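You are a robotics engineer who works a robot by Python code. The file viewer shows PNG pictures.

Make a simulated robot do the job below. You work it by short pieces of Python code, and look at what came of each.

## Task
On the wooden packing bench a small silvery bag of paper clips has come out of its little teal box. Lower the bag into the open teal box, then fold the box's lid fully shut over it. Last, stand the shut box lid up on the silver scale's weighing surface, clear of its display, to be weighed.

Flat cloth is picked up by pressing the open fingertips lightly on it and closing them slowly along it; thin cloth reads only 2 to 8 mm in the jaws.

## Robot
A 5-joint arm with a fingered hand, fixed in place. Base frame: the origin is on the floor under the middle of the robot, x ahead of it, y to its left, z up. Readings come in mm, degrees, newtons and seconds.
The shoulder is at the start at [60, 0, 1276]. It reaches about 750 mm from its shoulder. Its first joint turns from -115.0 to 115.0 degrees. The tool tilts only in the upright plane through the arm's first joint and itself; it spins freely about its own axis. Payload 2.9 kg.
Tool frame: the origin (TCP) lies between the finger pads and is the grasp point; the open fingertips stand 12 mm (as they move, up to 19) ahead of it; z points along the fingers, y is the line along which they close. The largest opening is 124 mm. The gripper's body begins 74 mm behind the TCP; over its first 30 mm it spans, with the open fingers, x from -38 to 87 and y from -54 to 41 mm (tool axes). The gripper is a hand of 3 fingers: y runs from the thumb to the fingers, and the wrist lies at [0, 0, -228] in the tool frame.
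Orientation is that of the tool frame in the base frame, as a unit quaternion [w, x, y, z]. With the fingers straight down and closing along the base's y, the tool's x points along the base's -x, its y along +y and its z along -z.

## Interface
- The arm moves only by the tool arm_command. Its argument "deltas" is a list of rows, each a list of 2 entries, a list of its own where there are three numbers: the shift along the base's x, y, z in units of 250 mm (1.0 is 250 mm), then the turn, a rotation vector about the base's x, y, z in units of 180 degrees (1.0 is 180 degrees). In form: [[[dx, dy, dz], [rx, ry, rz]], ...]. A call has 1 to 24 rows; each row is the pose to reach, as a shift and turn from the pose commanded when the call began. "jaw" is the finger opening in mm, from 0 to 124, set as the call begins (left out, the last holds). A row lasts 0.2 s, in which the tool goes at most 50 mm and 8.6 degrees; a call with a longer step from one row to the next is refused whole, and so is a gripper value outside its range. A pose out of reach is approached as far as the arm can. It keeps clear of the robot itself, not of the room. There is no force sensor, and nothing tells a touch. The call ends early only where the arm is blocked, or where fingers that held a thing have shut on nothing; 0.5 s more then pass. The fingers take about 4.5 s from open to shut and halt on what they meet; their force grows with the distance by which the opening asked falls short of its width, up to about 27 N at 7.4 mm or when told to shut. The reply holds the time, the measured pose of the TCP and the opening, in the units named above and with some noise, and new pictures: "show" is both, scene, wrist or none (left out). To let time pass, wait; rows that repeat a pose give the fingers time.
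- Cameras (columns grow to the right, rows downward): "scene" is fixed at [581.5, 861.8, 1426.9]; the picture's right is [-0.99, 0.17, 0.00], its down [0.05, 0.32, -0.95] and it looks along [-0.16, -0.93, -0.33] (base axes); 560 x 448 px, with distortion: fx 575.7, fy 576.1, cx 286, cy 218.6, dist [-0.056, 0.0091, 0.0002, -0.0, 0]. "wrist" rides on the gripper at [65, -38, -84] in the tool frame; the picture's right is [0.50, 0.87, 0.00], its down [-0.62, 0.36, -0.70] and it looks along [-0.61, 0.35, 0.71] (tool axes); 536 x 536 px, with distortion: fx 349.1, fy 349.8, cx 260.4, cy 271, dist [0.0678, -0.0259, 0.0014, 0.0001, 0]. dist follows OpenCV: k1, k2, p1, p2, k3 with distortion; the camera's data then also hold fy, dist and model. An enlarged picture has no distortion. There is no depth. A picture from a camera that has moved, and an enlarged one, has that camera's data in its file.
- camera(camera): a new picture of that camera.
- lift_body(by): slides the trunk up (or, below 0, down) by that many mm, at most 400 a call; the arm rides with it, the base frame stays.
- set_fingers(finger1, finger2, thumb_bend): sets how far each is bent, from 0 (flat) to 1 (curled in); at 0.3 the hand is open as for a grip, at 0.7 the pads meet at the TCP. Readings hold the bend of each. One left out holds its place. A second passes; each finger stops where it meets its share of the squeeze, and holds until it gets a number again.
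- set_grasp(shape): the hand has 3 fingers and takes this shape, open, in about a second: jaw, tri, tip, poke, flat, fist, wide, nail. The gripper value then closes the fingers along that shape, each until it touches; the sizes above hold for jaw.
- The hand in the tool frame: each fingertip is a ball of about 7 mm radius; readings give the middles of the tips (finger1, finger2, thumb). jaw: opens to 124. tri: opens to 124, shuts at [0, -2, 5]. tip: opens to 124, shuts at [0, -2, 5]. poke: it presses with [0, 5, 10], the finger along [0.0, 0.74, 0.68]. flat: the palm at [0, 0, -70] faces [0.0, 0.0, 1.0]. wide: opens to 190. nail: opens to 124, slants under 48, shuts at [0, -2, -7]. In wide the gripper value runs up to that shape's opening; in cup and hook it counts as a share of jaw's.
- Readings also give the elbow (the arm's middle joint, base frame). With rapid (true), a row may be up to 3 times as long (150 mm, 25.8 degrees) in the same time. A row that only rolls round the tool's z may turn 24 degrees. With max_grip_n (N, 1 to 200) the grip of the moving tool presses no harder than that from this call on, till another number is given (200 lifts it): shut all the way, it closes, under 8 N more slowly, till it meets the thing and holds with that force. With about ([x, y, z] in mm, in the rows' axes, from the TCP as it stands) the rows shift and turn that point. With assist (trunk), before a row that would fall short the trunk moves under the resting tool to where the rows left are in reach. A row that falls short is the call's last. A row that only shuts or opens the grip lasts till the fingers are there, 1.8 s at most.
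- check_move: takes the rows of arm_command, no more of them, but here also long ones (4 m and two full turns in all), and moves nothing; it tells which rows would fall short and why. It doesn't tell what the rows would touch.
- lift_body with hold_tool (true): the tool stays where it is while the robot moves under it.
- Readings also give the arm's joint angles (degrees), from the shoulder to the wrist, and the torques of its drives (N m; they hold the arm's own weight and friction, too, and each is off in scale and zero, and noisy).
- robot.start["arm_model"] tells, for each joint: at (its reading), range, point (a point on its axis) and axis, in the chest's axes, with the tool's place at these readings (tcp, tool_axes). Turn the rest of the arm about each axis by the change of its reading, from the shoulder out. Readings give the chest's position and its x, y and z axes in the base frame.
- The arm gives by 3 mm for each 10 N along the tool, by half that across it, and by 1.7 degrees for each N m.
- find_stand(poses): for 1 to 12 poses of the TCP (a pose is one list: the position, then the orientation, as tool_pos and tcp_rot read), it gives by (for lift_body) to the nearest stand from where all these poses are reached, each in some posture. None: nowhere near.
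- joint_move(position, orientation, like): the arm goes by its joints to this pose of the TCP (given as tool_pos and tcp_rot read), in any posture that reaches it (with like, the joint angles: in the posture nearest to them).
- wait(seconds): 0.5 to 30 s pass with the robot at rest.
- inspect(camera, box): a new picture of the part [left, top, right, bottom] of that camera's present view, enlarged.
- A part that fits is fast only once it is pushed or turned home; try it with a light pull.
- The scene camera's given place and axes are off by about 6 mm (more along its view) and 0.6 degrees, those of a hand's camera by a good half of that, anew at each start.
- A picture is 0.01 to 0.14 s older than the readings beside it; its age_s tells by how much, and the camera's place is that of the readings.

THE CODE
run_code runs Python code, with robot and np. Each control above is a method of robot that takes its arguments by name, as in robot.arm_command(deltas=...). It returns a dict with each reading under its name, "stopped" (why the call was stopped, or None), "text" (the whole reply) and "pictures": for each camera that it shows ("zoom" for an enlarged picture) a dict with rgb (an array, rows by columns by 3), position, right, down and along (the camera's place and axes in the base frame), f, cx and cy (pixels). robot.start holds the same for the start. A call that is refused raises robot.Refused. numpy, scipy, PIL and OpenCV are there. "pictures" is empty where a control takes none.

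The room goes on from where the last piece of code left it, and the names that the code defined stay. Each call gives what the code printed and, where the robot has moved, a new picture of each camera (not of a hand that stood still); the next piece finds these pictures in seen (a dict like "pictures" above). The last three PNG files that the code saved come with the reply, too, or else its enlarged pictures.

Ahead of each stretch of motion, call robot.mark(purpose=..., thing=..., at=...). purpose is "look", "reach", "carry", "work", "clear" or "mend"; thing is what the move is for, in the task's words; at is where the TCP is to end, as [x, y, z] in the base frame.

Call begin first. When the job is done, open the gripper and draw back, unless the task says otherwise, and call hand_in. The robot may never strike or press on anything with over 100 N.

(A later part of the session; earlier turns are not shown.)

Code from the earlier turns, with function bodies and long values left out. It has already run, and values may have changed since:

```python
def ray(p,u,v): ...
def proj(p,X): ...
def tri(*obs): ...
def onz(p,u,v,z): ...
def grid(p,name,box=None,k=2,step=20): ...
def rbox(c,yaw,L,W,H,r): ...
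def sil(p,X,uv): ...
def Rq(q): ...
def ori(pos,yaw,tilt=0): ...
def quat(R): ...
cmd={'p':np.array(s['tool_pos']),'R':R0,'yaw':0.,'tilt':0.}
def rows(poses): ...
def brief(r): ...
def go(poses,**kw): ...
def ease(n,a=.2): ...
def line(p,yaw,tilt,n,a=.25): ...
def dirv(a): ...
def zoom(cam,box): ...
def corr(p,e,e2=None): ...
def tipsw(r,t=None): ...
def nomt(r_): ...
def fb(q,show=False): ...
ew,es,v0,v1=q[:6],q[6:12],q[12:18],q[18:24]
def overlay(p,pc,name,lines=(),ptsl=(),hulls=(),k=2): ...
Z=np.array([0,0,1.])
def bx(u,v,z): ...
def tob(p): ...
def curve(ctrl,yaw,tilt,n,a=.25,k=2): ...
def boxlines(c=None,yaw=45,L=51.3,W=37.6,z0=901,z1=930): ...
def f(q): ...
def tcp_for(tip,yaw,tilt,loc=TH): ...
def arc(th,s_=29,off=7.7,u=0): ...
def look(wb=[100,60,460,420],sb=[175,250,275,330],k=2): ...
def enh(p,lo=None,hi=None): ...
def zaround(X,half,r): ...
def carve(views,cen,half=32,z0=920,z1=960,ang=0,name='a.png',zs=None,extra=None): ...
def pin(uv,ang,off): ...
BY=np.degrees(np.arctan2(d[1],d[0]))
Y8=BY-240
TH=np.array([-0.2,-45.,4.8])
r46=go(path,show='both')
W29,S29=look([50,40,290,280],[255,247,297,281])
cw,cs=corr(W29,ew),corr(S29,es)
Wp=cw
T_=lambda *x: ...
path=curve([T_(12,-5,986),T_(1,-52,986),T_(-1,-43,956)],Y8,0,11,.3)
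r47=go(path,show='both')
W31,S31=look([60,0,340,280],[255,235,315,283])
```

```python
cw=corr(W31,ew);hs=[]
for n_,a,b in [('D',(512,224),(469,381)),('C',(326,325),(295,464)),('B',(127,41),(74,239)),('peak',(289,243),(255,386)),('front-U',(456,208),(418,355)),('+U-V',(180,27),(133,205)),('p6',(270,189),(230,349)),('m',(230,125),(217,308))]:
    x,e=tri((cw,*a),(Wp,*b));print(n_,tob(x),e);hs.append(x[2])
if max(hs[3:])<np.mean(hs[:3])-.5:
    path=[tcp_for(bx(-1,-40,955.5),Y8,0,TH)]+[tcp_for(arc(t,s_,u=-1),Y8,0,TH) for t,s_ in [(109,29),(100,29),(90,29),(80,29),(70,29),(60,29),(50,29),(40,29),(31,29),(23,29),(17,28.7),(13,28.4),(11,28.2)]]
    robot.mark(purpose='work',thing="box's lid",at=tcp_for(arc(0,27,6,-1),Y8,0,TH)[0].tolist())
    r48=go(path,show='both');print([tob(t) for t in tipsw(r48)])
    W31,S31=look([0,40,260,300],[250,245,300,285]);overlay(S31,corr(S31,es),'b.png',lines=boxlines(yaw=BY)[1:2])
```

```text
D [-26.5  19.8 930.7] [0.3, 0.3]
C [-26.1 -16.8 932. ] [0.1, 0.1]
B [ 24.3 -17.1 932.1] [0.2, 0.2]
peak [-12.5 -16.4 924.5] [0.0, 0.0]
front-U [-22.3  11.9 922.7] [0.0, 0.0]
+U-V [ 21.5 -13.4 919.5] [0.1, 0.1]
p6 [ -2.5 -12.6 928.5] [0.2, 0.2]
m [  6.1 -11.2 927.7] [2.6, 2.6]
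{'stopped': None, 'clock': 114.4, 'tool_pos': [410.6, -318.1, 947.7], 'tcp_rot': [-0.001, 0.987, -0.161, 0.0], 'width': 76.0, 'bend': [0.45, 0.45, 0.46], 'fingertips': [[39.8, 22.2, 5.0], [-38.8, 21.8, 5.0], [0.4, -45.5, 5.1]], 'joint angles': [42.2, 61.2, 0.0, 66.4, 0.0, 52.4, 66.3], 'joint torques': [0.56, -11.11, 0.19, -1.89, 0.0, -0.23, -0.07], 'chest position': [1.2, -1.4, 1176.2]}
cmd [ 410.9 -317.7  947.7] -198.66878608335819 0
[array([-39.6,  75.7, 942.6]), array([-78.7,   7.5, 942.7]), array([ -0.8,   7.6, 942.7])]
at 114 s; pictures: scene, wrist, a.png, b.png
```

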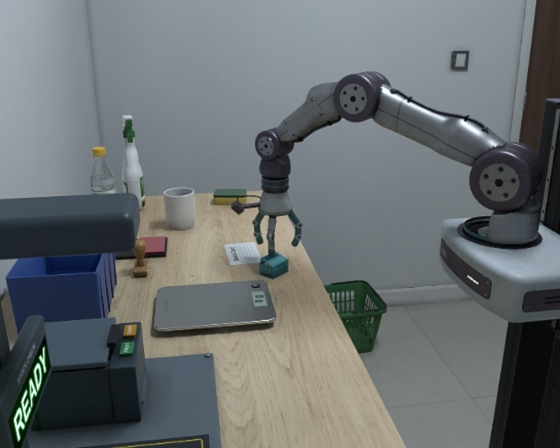

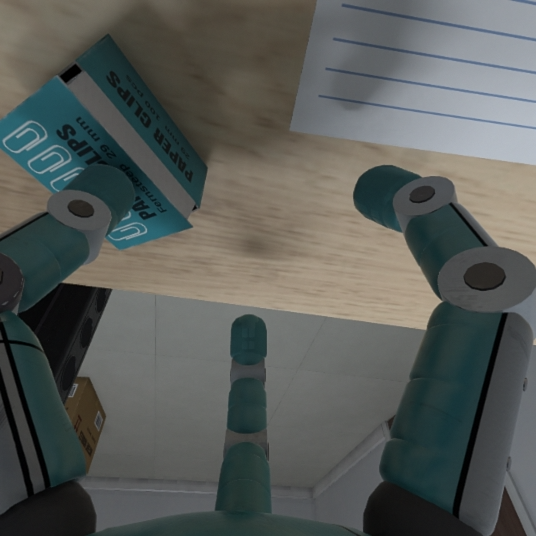

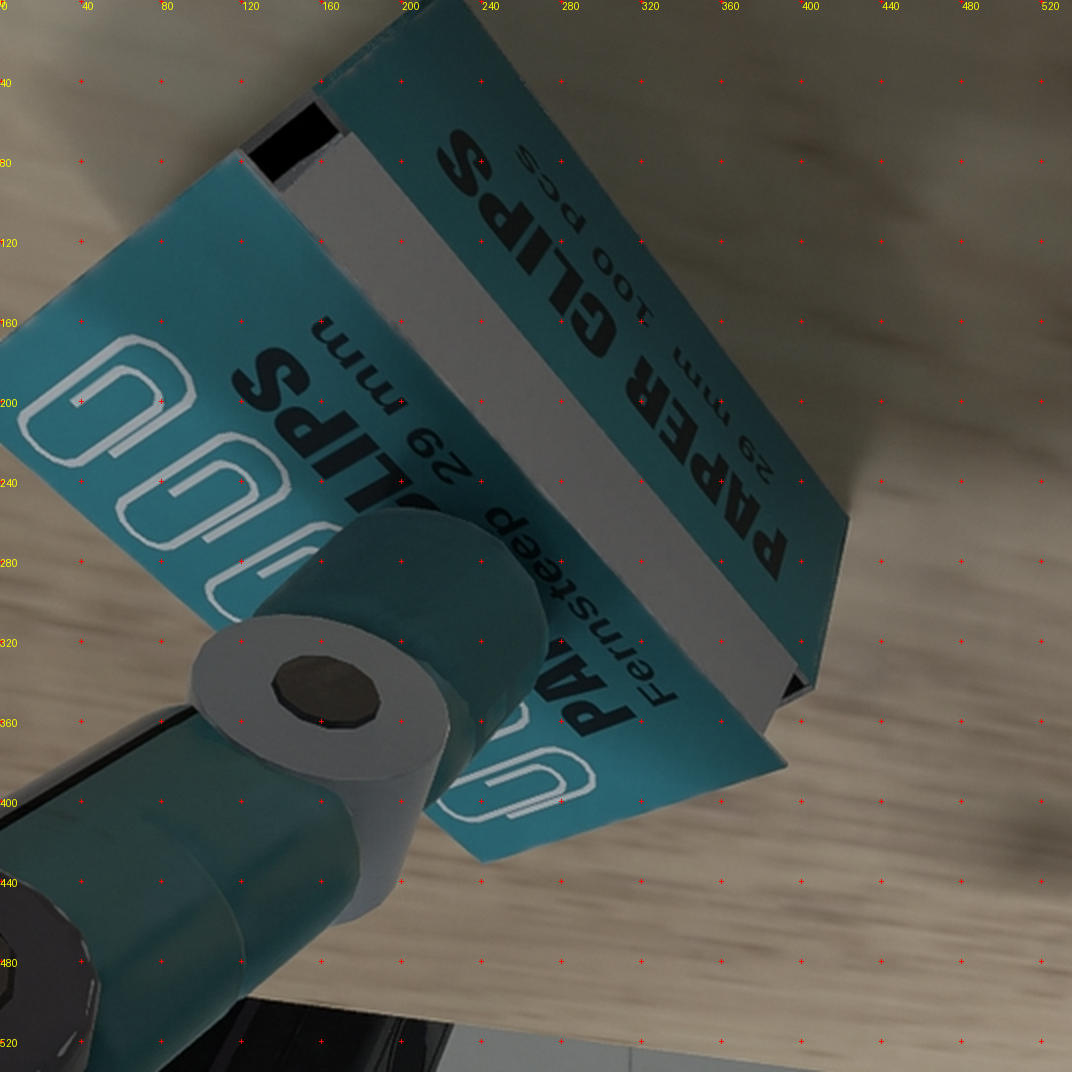

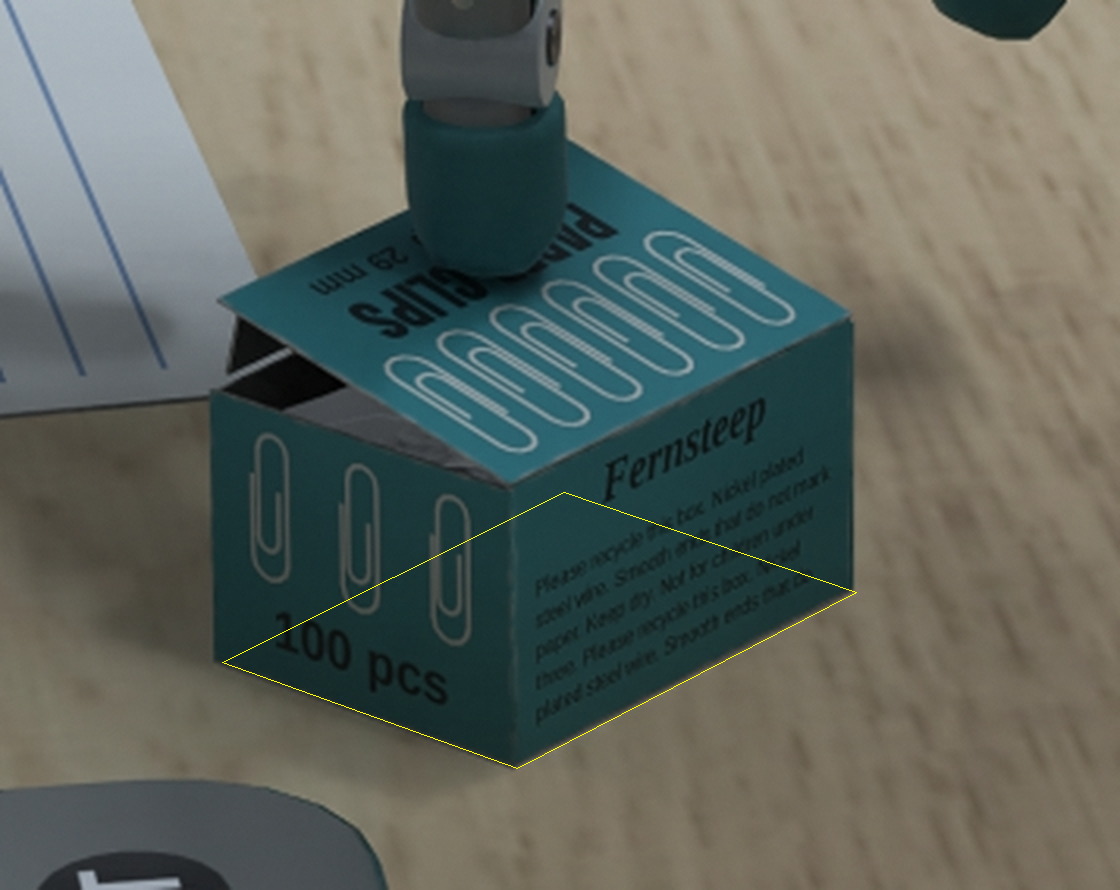

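```python
path=[tcp_for(bx(-1,v,z),Y8,0,TH) for v,z in [(7.6,941.8),(7.9,940),(8.1,938.3),(8.2,936.8),(8.2,935.7)]]
r49=go(path,show='both');print([tob(t) for t in tipsw(r49)])
W31,S31=look([0,30,260,290],[250,245,300,285]);overlay(S31,corr(S31,es),'b.png',lines=boxlines(yaw=BY)[1:2])
```

```text
{'stopped': None, 'clock': 115.7, 'tool_pos': [412.1, -318.7, 940.3], 'tcp_rot': [-0.001, 0.987, -0.161, 0.0], 'width': 76.1, 'bend': [0.45, 0.45, 0.46], 'fingertips': [[39.8, 22.2, 5.0], [-38.8, 21.8, 5.0], [0.4, -45.5, 5.1]], 'joint angles': [42.2, 62.3, 0.0, 65.8, 0.0, 51.9, 66.3], 'joint torques': [0.58, -10.14, 0.23, -1.5, 0.01, -0.09, -0.04], 'chest position': [1.1, -1.4, 1176.2]}
cmd [ 411.4 -318.3  940.5] -198.66878608335819 0
[array([-38.8,  77.2, 935.2]), array([-78. ,   9. , 935.3]), array([ -0.1,   9.1, 935.3])]
at 116 s; pictures: scene, wrist, a.png, b.png
```

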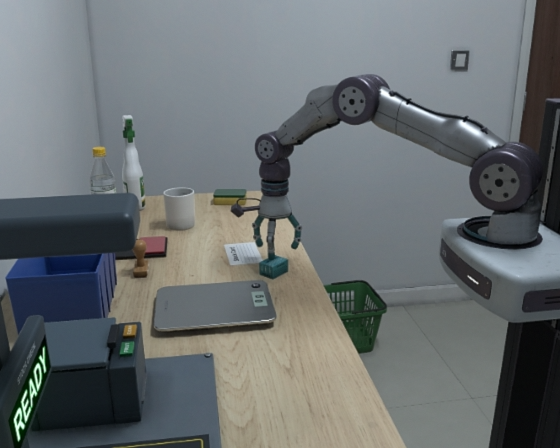

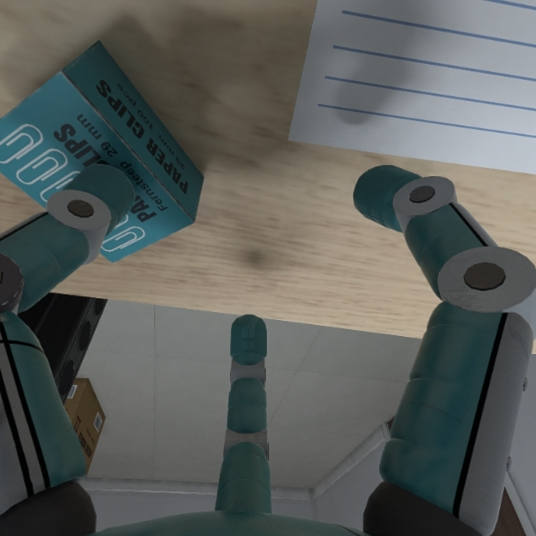

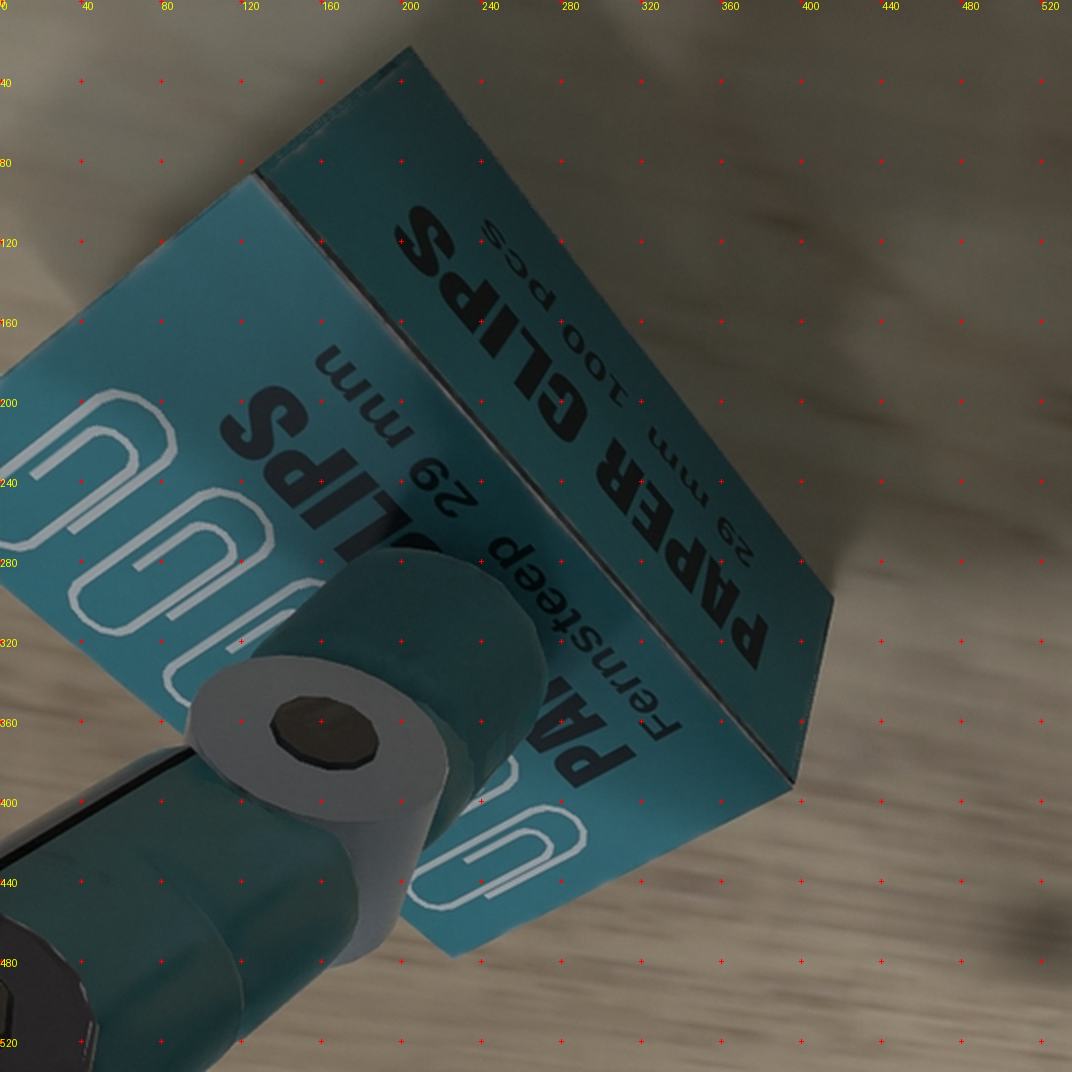

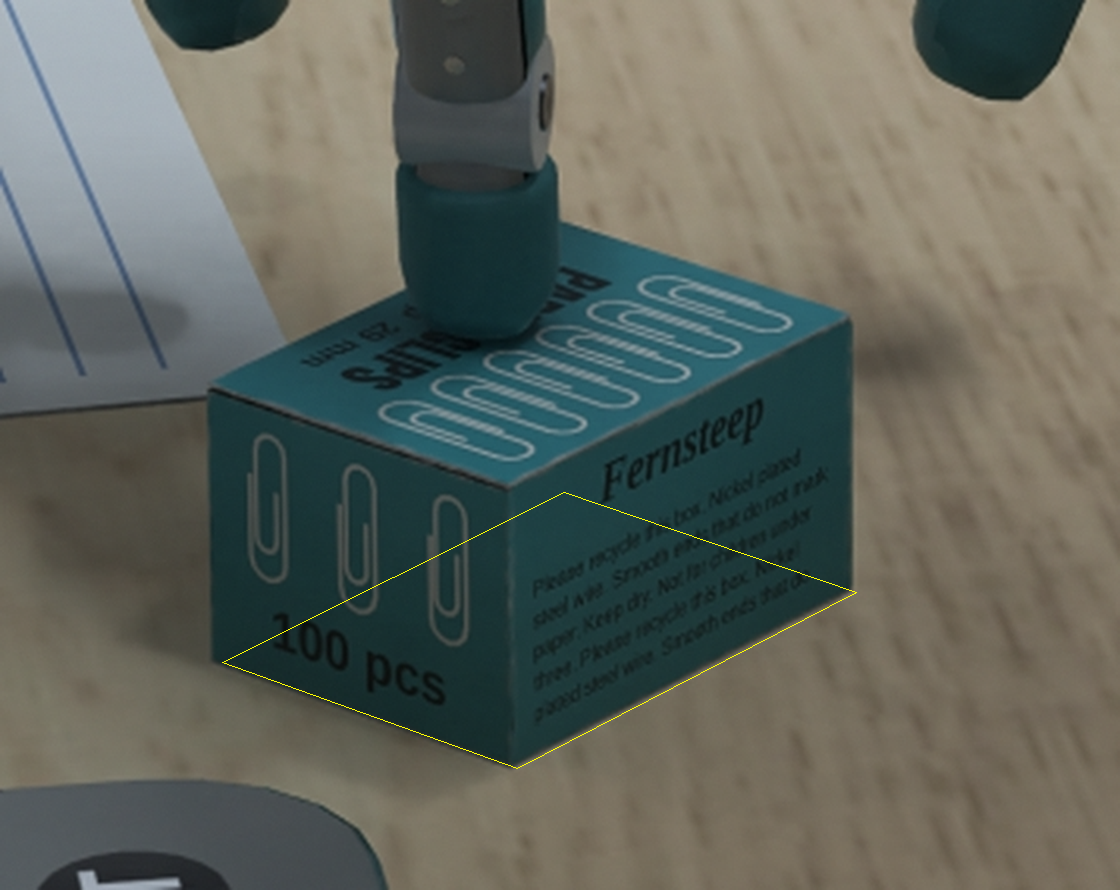

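```python
path=curve([T_(0,8,948),T_(40,-3,952),T_(37.7,-2.9,921.7)],Y8,0,10,.3)
print([tob(p+ori(p,y,t).apply(TH)).round().tolist() for p,y,t in path])
robot.mark(purpose='reach',thing='shut teal box',at=path[-1][0].tolist())
r50=go(path,max_grip_n=5,show='both');print([tob(t) for t in tipsw(r50)])
W31,S31=look([40,120,340,420],[245,240,305,288]);overlay(S31,corr(S31,es),'b.png',lines=boxlines(yaw=BY)[1:2]);overlay(W31,corr(W31,ew),'a.png',lines=boxlines(yaw=BY)[1:2])
```

```text
[[-1.0, 8.0, 937.0], [1.0, 8.0, 942.0], [7.0, 6.0, 947.0], [16.0, 4.0, 950.0], [26.0, 1.0, 950.0], [34.0, -1.0, 945.0], [37.0, -2.0, 936.0], [38.0, -3.0, 928.0], [38.0, -3.0, 923.0], [38.0, -3.0, 922.0]]
{'stopped': None, 'clock': 117.9, 'tool_pos': [433.9, -284.1, 926.6], 'tcp_rot': [-0.001, 0.987, -0.161, 0.0], 'width': 76.0, 'bend': [0.45, 0.45, 0.46], 'fingertips': [[39.8, 22.2, 5.0], [-38.8, 21.8, 5.0], [0.4, -45.5, 5.1]], 'joint angles': [37.3, 63.1, 0.0, 68.2, 0.0, 48.8, 71.2], 'joint torques': [0.44, -11.41, 0.09, -1.77, -0.01, -0.25, -0.04], 'chest position': [1.4, -1.4, 1176.1]}
cmd [ 433.2 -284.4  926.5] -198.66878608335819 0.0
[array([  0.4,  65.6, 921.5]), array([-38.7,  -2.6, 921.6]), array([ 39.1,  -2.5, 921.6])]
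at 118 s; pictures: scene, wrist, b.png, a.png
```

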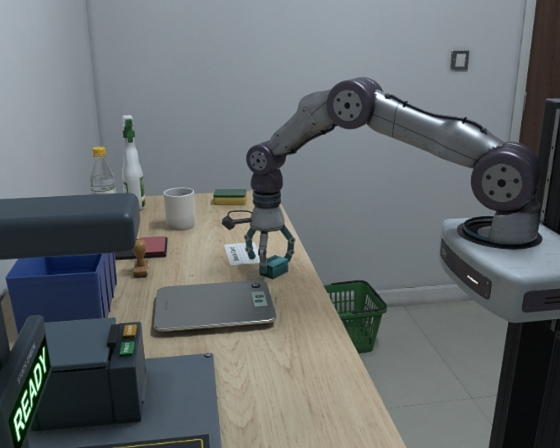

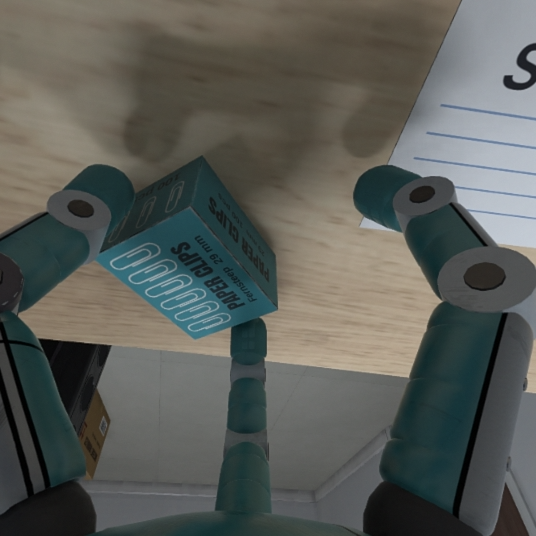

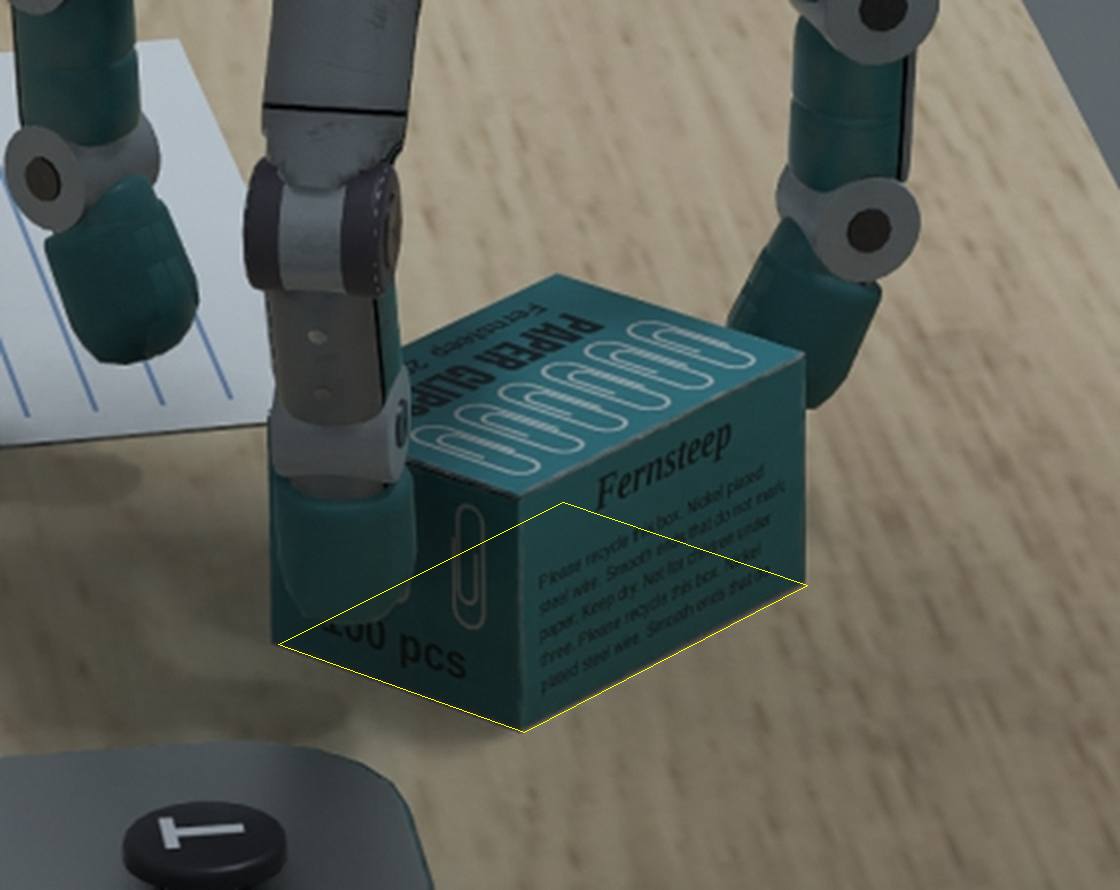

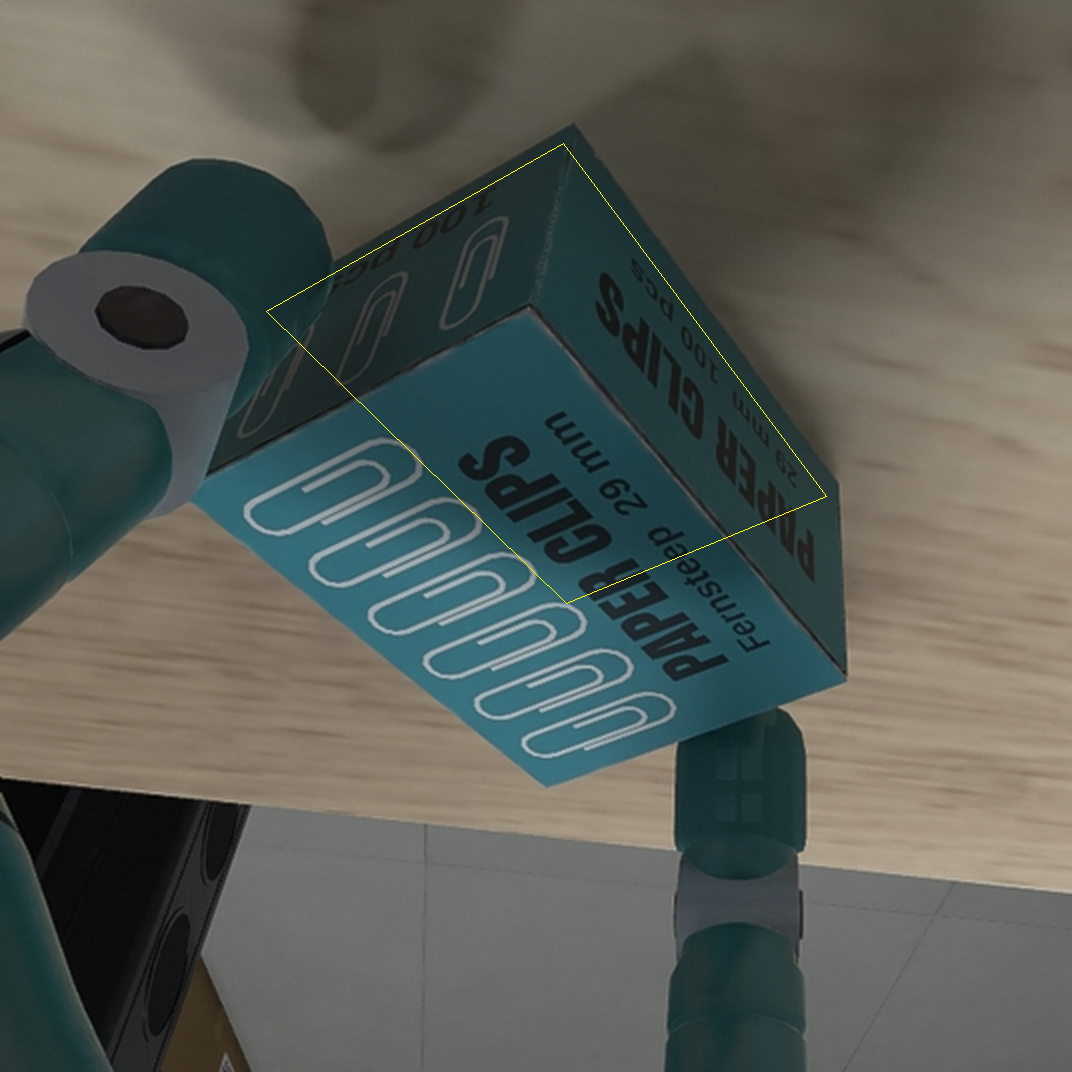

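```python
r51=robot.set_fingers(finger2=0.525,thumb_bend=0.525);brief(r51);print([tob(t) for t in tipsw(r51)])
W31,S31=look([40,120,340,420],[245,240,305,288]);overlay(S31,corr(S31,es),'b.png',lines=boxlines(yaw=BY)[1:2]);overlay(W31,corr(W31,ew),'a.png',lines=boxlines(yaw=BY)[1:2])
```

```text
{'stopped': None, 'clock': 119.3, 'tool_pos': [433.8, -284.2, 927.0], 'tcp_rot': [-0.001, 0.987, -0.161, 0.0], 'width': 54.2, 'bend': [0.45, 0.51, 0.52], 'fingertips': [[39.8, 22.2, 5.0], [-30.8, 18.1, 4.5], [-0.1, -34.6, 4.8]], 'joint angles': [37.4, 63.0, 0.0, 68.2, 0.0, 48.7, 71.2], 'joint torques': [0.18, -11.12, 0.11, -2.04, 0.02, -0.19, -0.03], 'chest position': [1.3, -1.3, 1176.1]}
[array([  0.2,  65.6, 921.9]), array([-31.7,   2.5, 922.5]), array([ 29.3,   2.6, 922.3])]
at 119 s; pictures: scene, wrist, b.png, a.png
```

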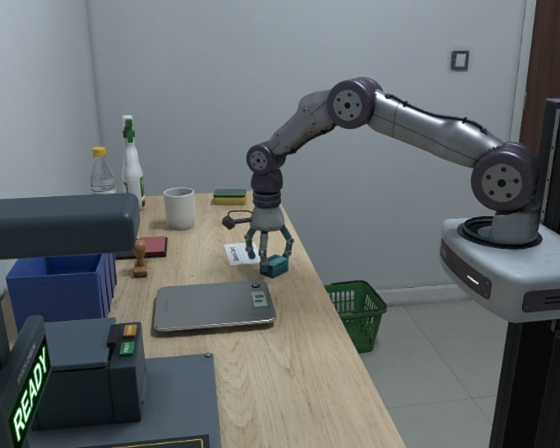

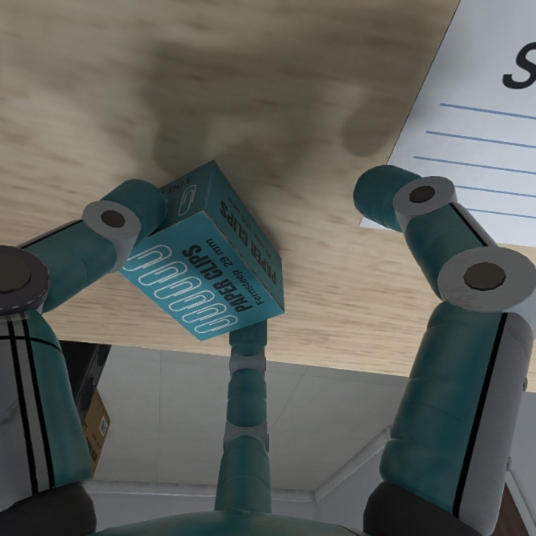

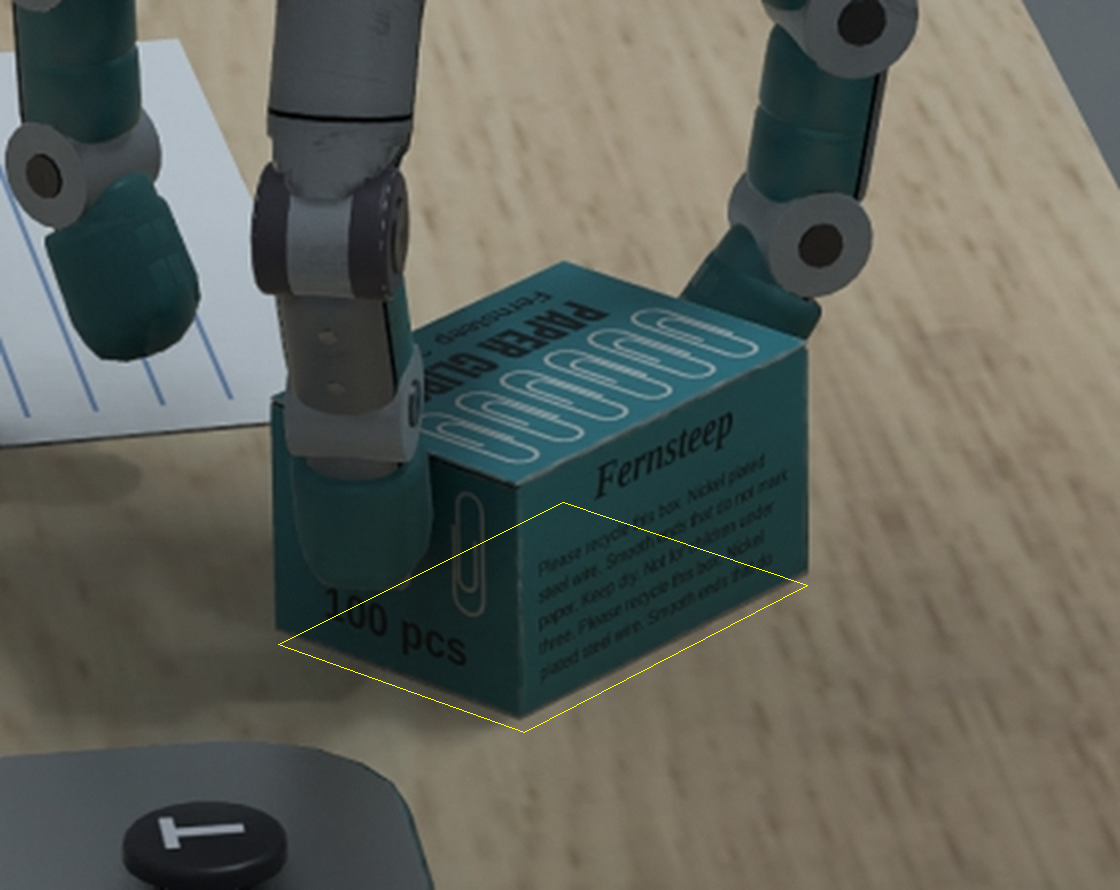

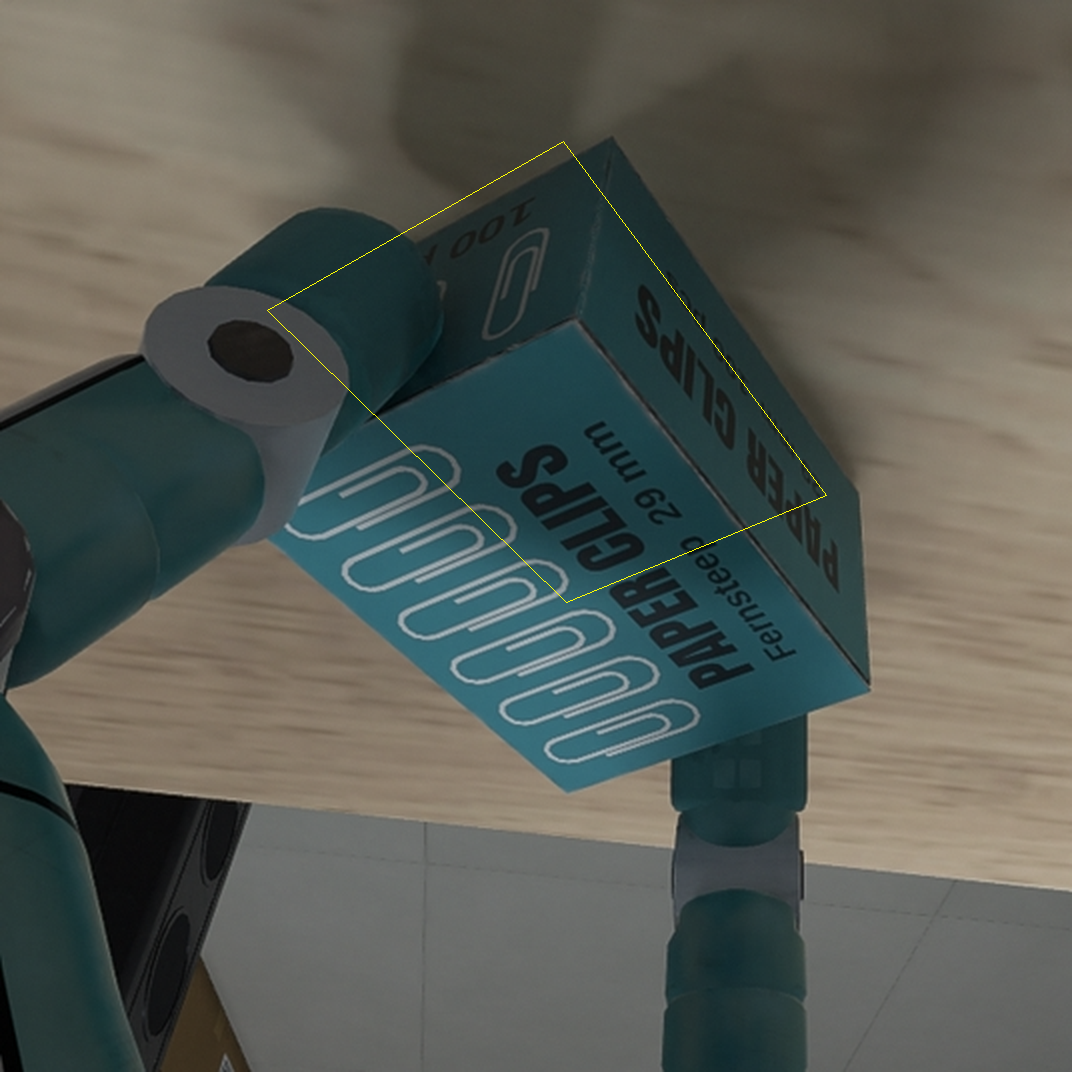

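```python
T=np.array([563,-137,945.8])
robot.mark(purpose='carry',thing='shut teal box',at=T.tolist())
r52=go(line(cmd['p']+[0,0,14],Y8,0,5,.45),show='both');print([tob(t) for t in tipsw(r52)])
W32,S32=look([40,120,340,420],[245,234,305,282])
```

```text
{'stopped': None, 'clock': 120.7, 'tool_pos': [433.8, -284.8, 941.4], 'tcp_rot': [-0.001, 0.987, -0.161, 0.0], 'width': 53.4, 'bend': [0.45, 0.51, 0.52], 'fingertips': [[39.8, 22.2, 5.0], [-32.0, 18.2, 5.3], [-0.5, -34.3, 5.1]], 'joint angles': [37.4, 61.3, 0.0, 68.2, 0.0, 50.4, 71.2], 'joint torques': [0.27, -11.12, 0.06, -2.13, 0.01, -0.08, -0.03], 'chest position': [1.3, -1.3, 1176.1]}
cmd [ 433.2 -284.4  940.5] -198.66878608335819 0.0
[array([ -0.2,  66. , 936.3]), array([-32.8,   1.9, 936.1]), array([ 28.5,   2.8, 936.4])]
at 121 s; pictures: scene, wrist, a.png, b.png
```

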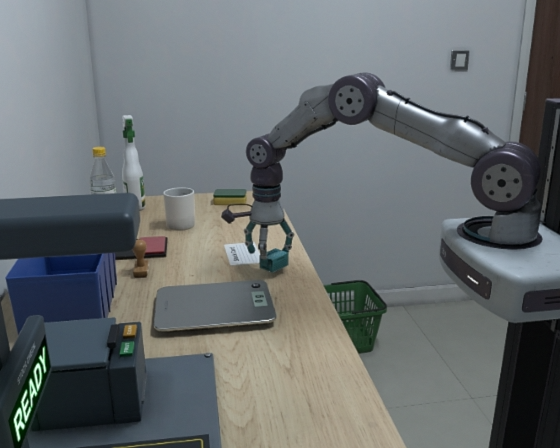

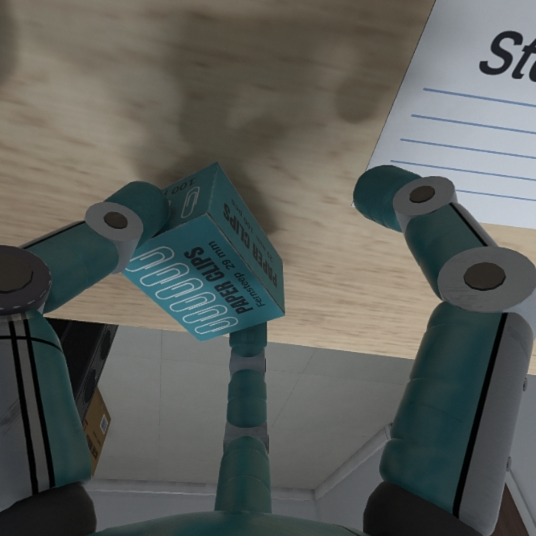

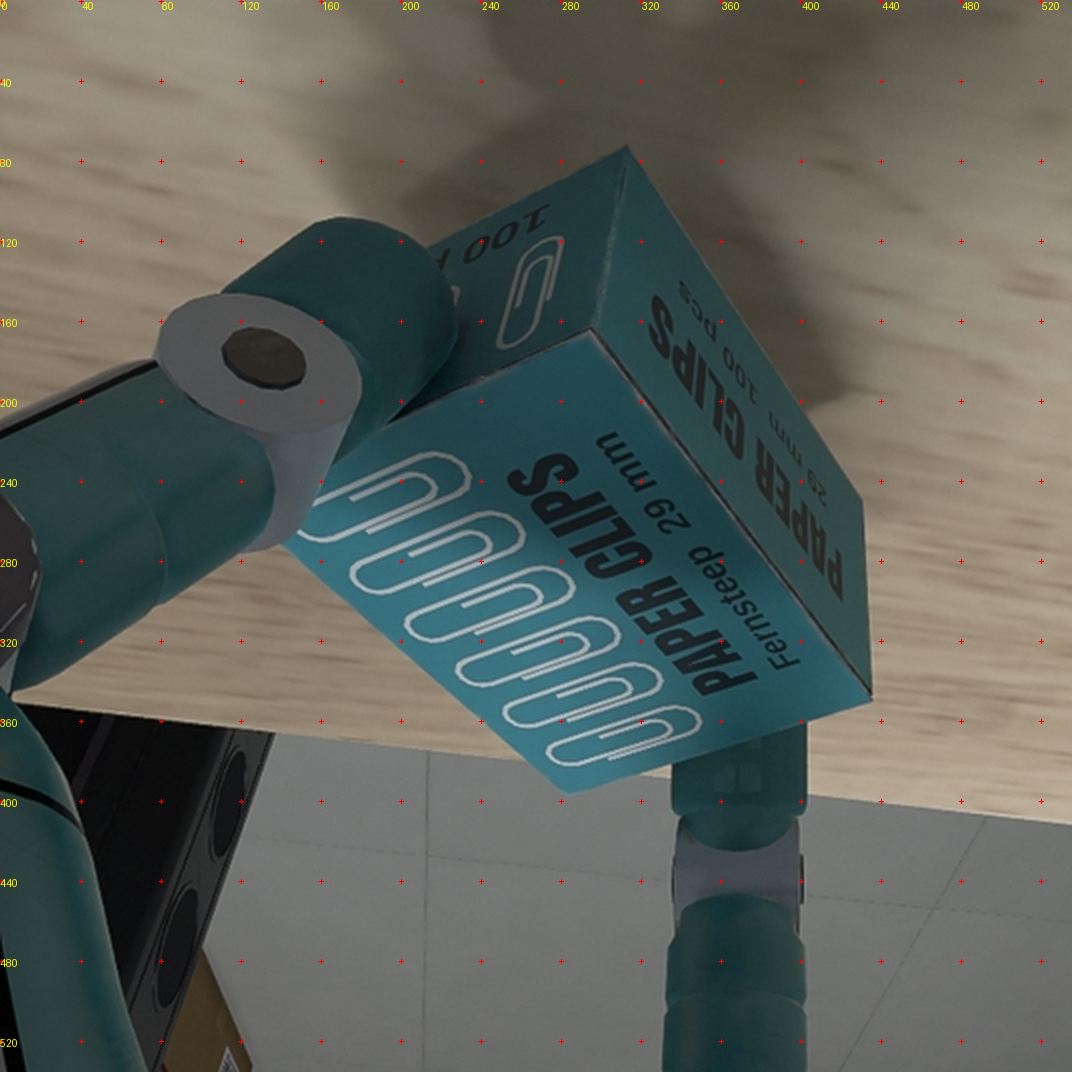

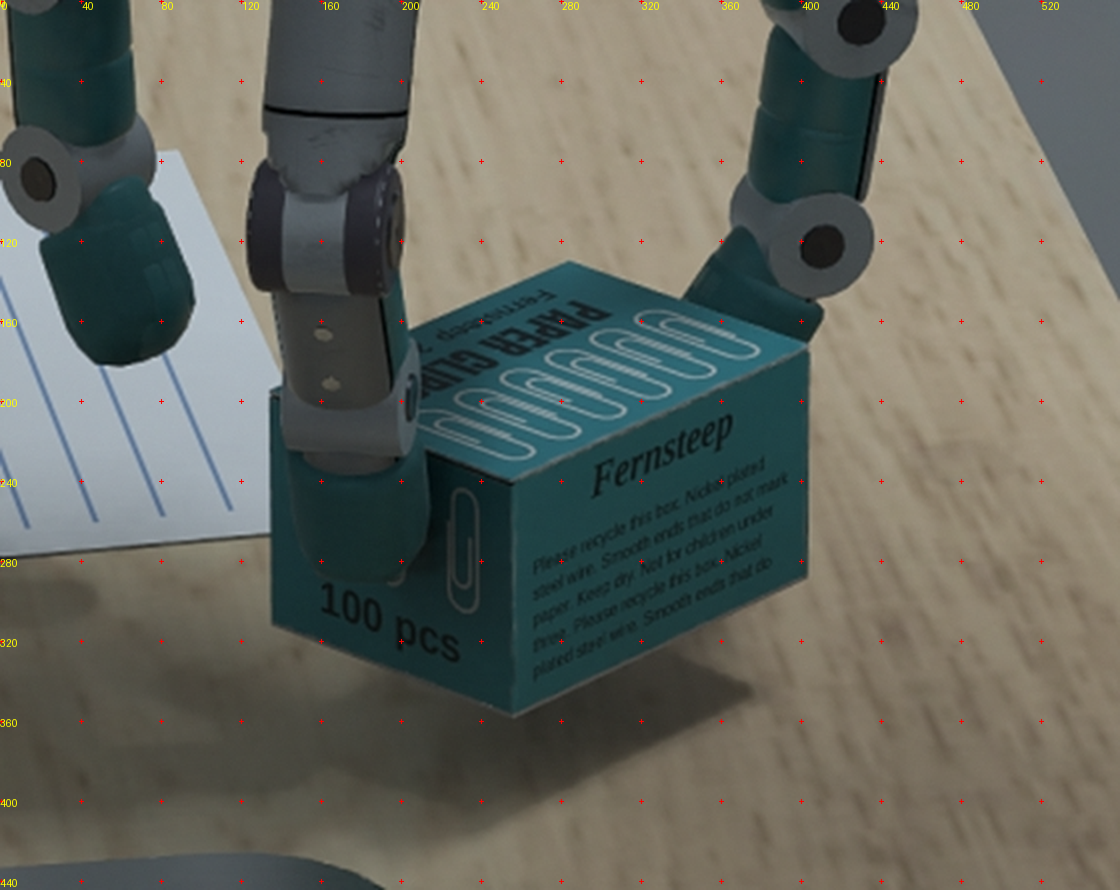

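```python
T=np.array([561,-135,946.3])
robot.mark(purpose='carry',thing='shut teal box',at=T.tolist())
path=curve([cmd['p']+[0,0,32],T+[0,0,30],T],Y8,0,22,.4)
print([p.round().tolist() for p,_,_ in path])
t=robot.check_move(deltas=rows(path))['text'];print(t)
if t.startswith('every'):
    r53=go(path,show='both')
    W33,S33=look([20,100,420,500],[175,258,285,346])
```

```text
[[433.0, -284.0, 941.0], [433.0, -284.0, 944.0], [434.0, -283.0, 949.0], [437.0, -280.0, 954.0], [441.0, -275.0, 959.0], [447.0, -268.0, 964.0], [455.0, -259.0, 968.0], [464.0, -248.0, 970.0], [475.0, -236.0, 973.0], [486.0, -223.0, 974.0], [496.0, -210.0, 974.0], [507.0, -198.0, 974.0], [518.0, -185.0, 974.0], [529.0, -173.0, 973.0], [538.0, -162.0, 971.0], [546.0, -153.0, 968.0], [552.0, -145.0, 964.0], [557.0, -140.0, 960.0], [560.0, -137.0, 954.0], [561.0, -135.0, 950.0], [561.0, -135.0, 947.0], [561.0, -135.0, 946.0]]
every row is in reach
fingertips at the last pose, as now bent (base frame): [[591.0, -168.0, 941.0], [525.0, -142.0, 941.0], [572.0, -103.0, 941.0]]
{'stopped': None, 'clock': 126.1, 'tool_pos': [560.0, -135.5, 946.3], 'tcp_rot': [0.0, 0.987, -0.161, -0.001], 'width': 53.4, 'bend': [0.45, 0.5, 0.52], 'fingertips': [[39.8, 22.2, 5.0], [-32.3, 19.2, 4.8], [-0.5, -34.3, 5.1]], 'joint angles': [15.2, 75.4, 0.0, 33.8, 0.0, 70.8, 93.4], 'joint torques': [0.33, -12.43, 0.16, -2.37, 0.0, -0.22, -0.02], 'chest position': [1.3, 1.1, 1175.8]}
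cmd [ 561.  -135.   946.3] -198.66878608335819 0.0
at 126 s; pictures: scene, wrist, a.png, b.png
```

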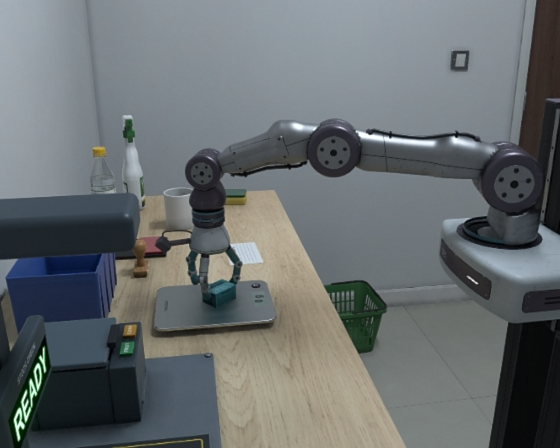

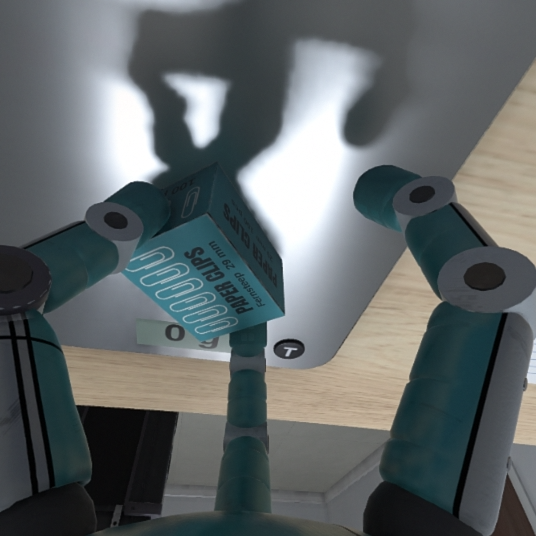

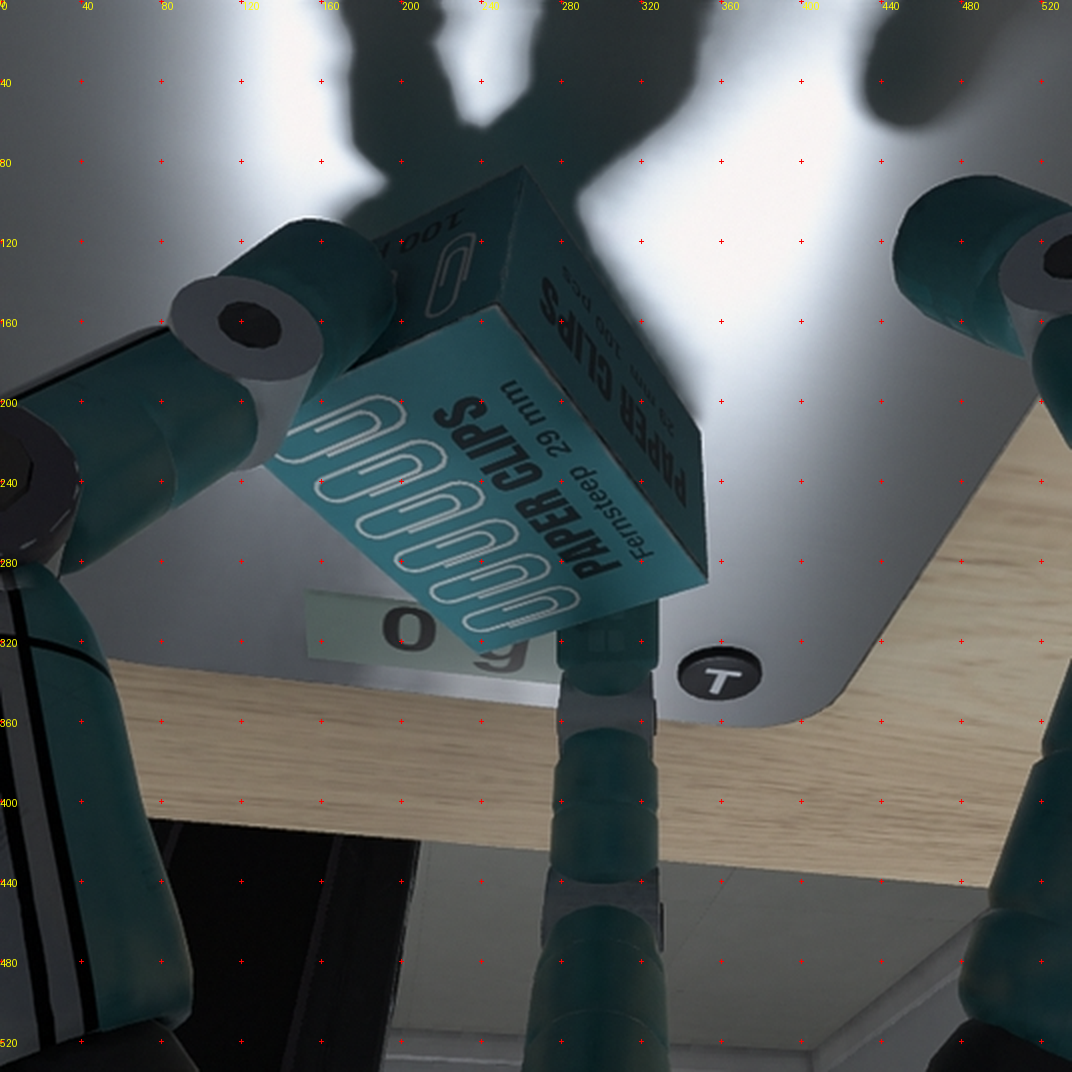

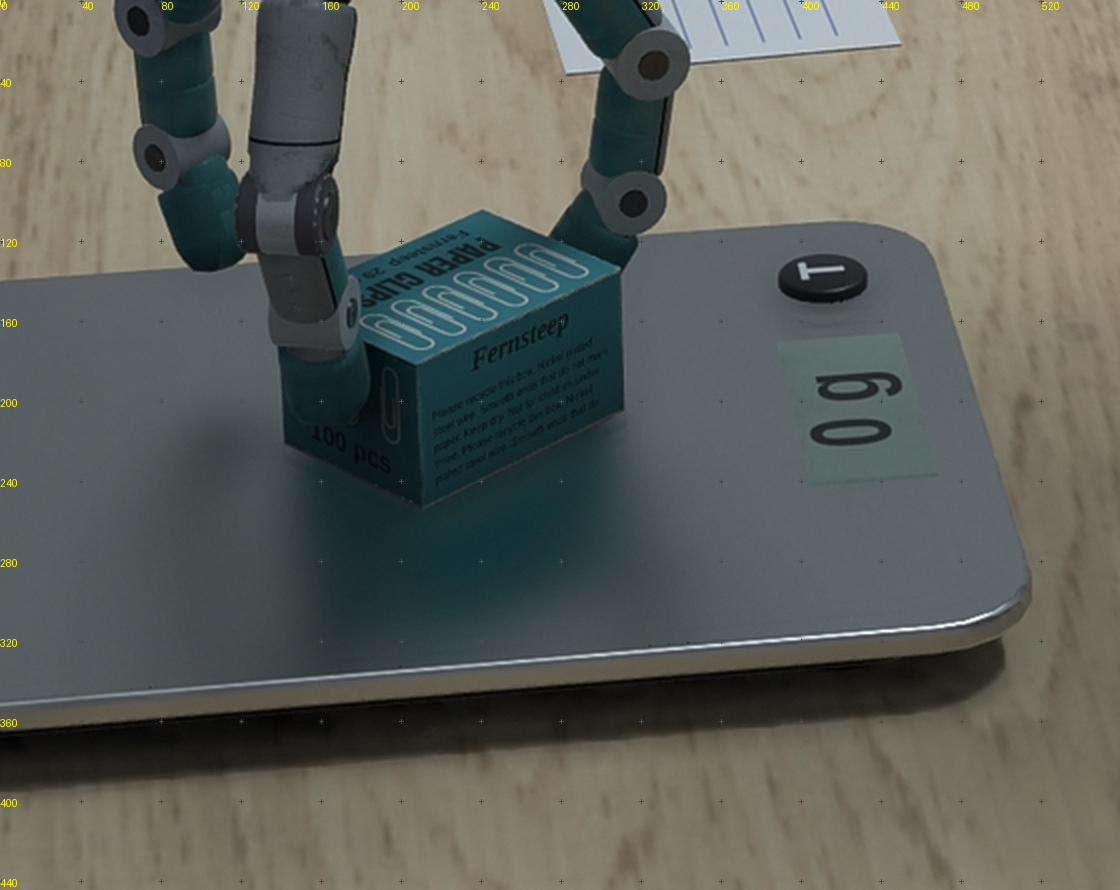

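```python
r54=go([(cmd['p']-.9*Z,Y8,0),(cmd['p']-1.5*Z,Y8,0)],show='both')
z=zoom('scene',[175,258,285,346])
```

```text
{'stopped': None, 'clock': 127.2, 'tool_pos': [560.0, -134.5, 944.9], 'tcp_rot': [-0.001, 0.987, -0.161, 0.0], 'width': 53.4, 'bend': [0.45, 0.5, 0.52], 'fingertips': [[39.8, 22.2, 5.0], [-32.3, 19.2, 4.8], [-0.5, -34.3, 5.1]], 'joint angles': [15.1, 75.6, 0.0, 33.6, 0.0, 70.7, 93.4], 'joint torques': [0.19, -11.97, 0.06, -2.46, 0.0, -0.19, -0.03], 'chest position': [1.3, 1.1, 1175.8]}
cmd [ 561.  -135.   944.8] -198.66878608335819 0
at 127 s; pictures: scene, wrist, 275_zoom.png
```

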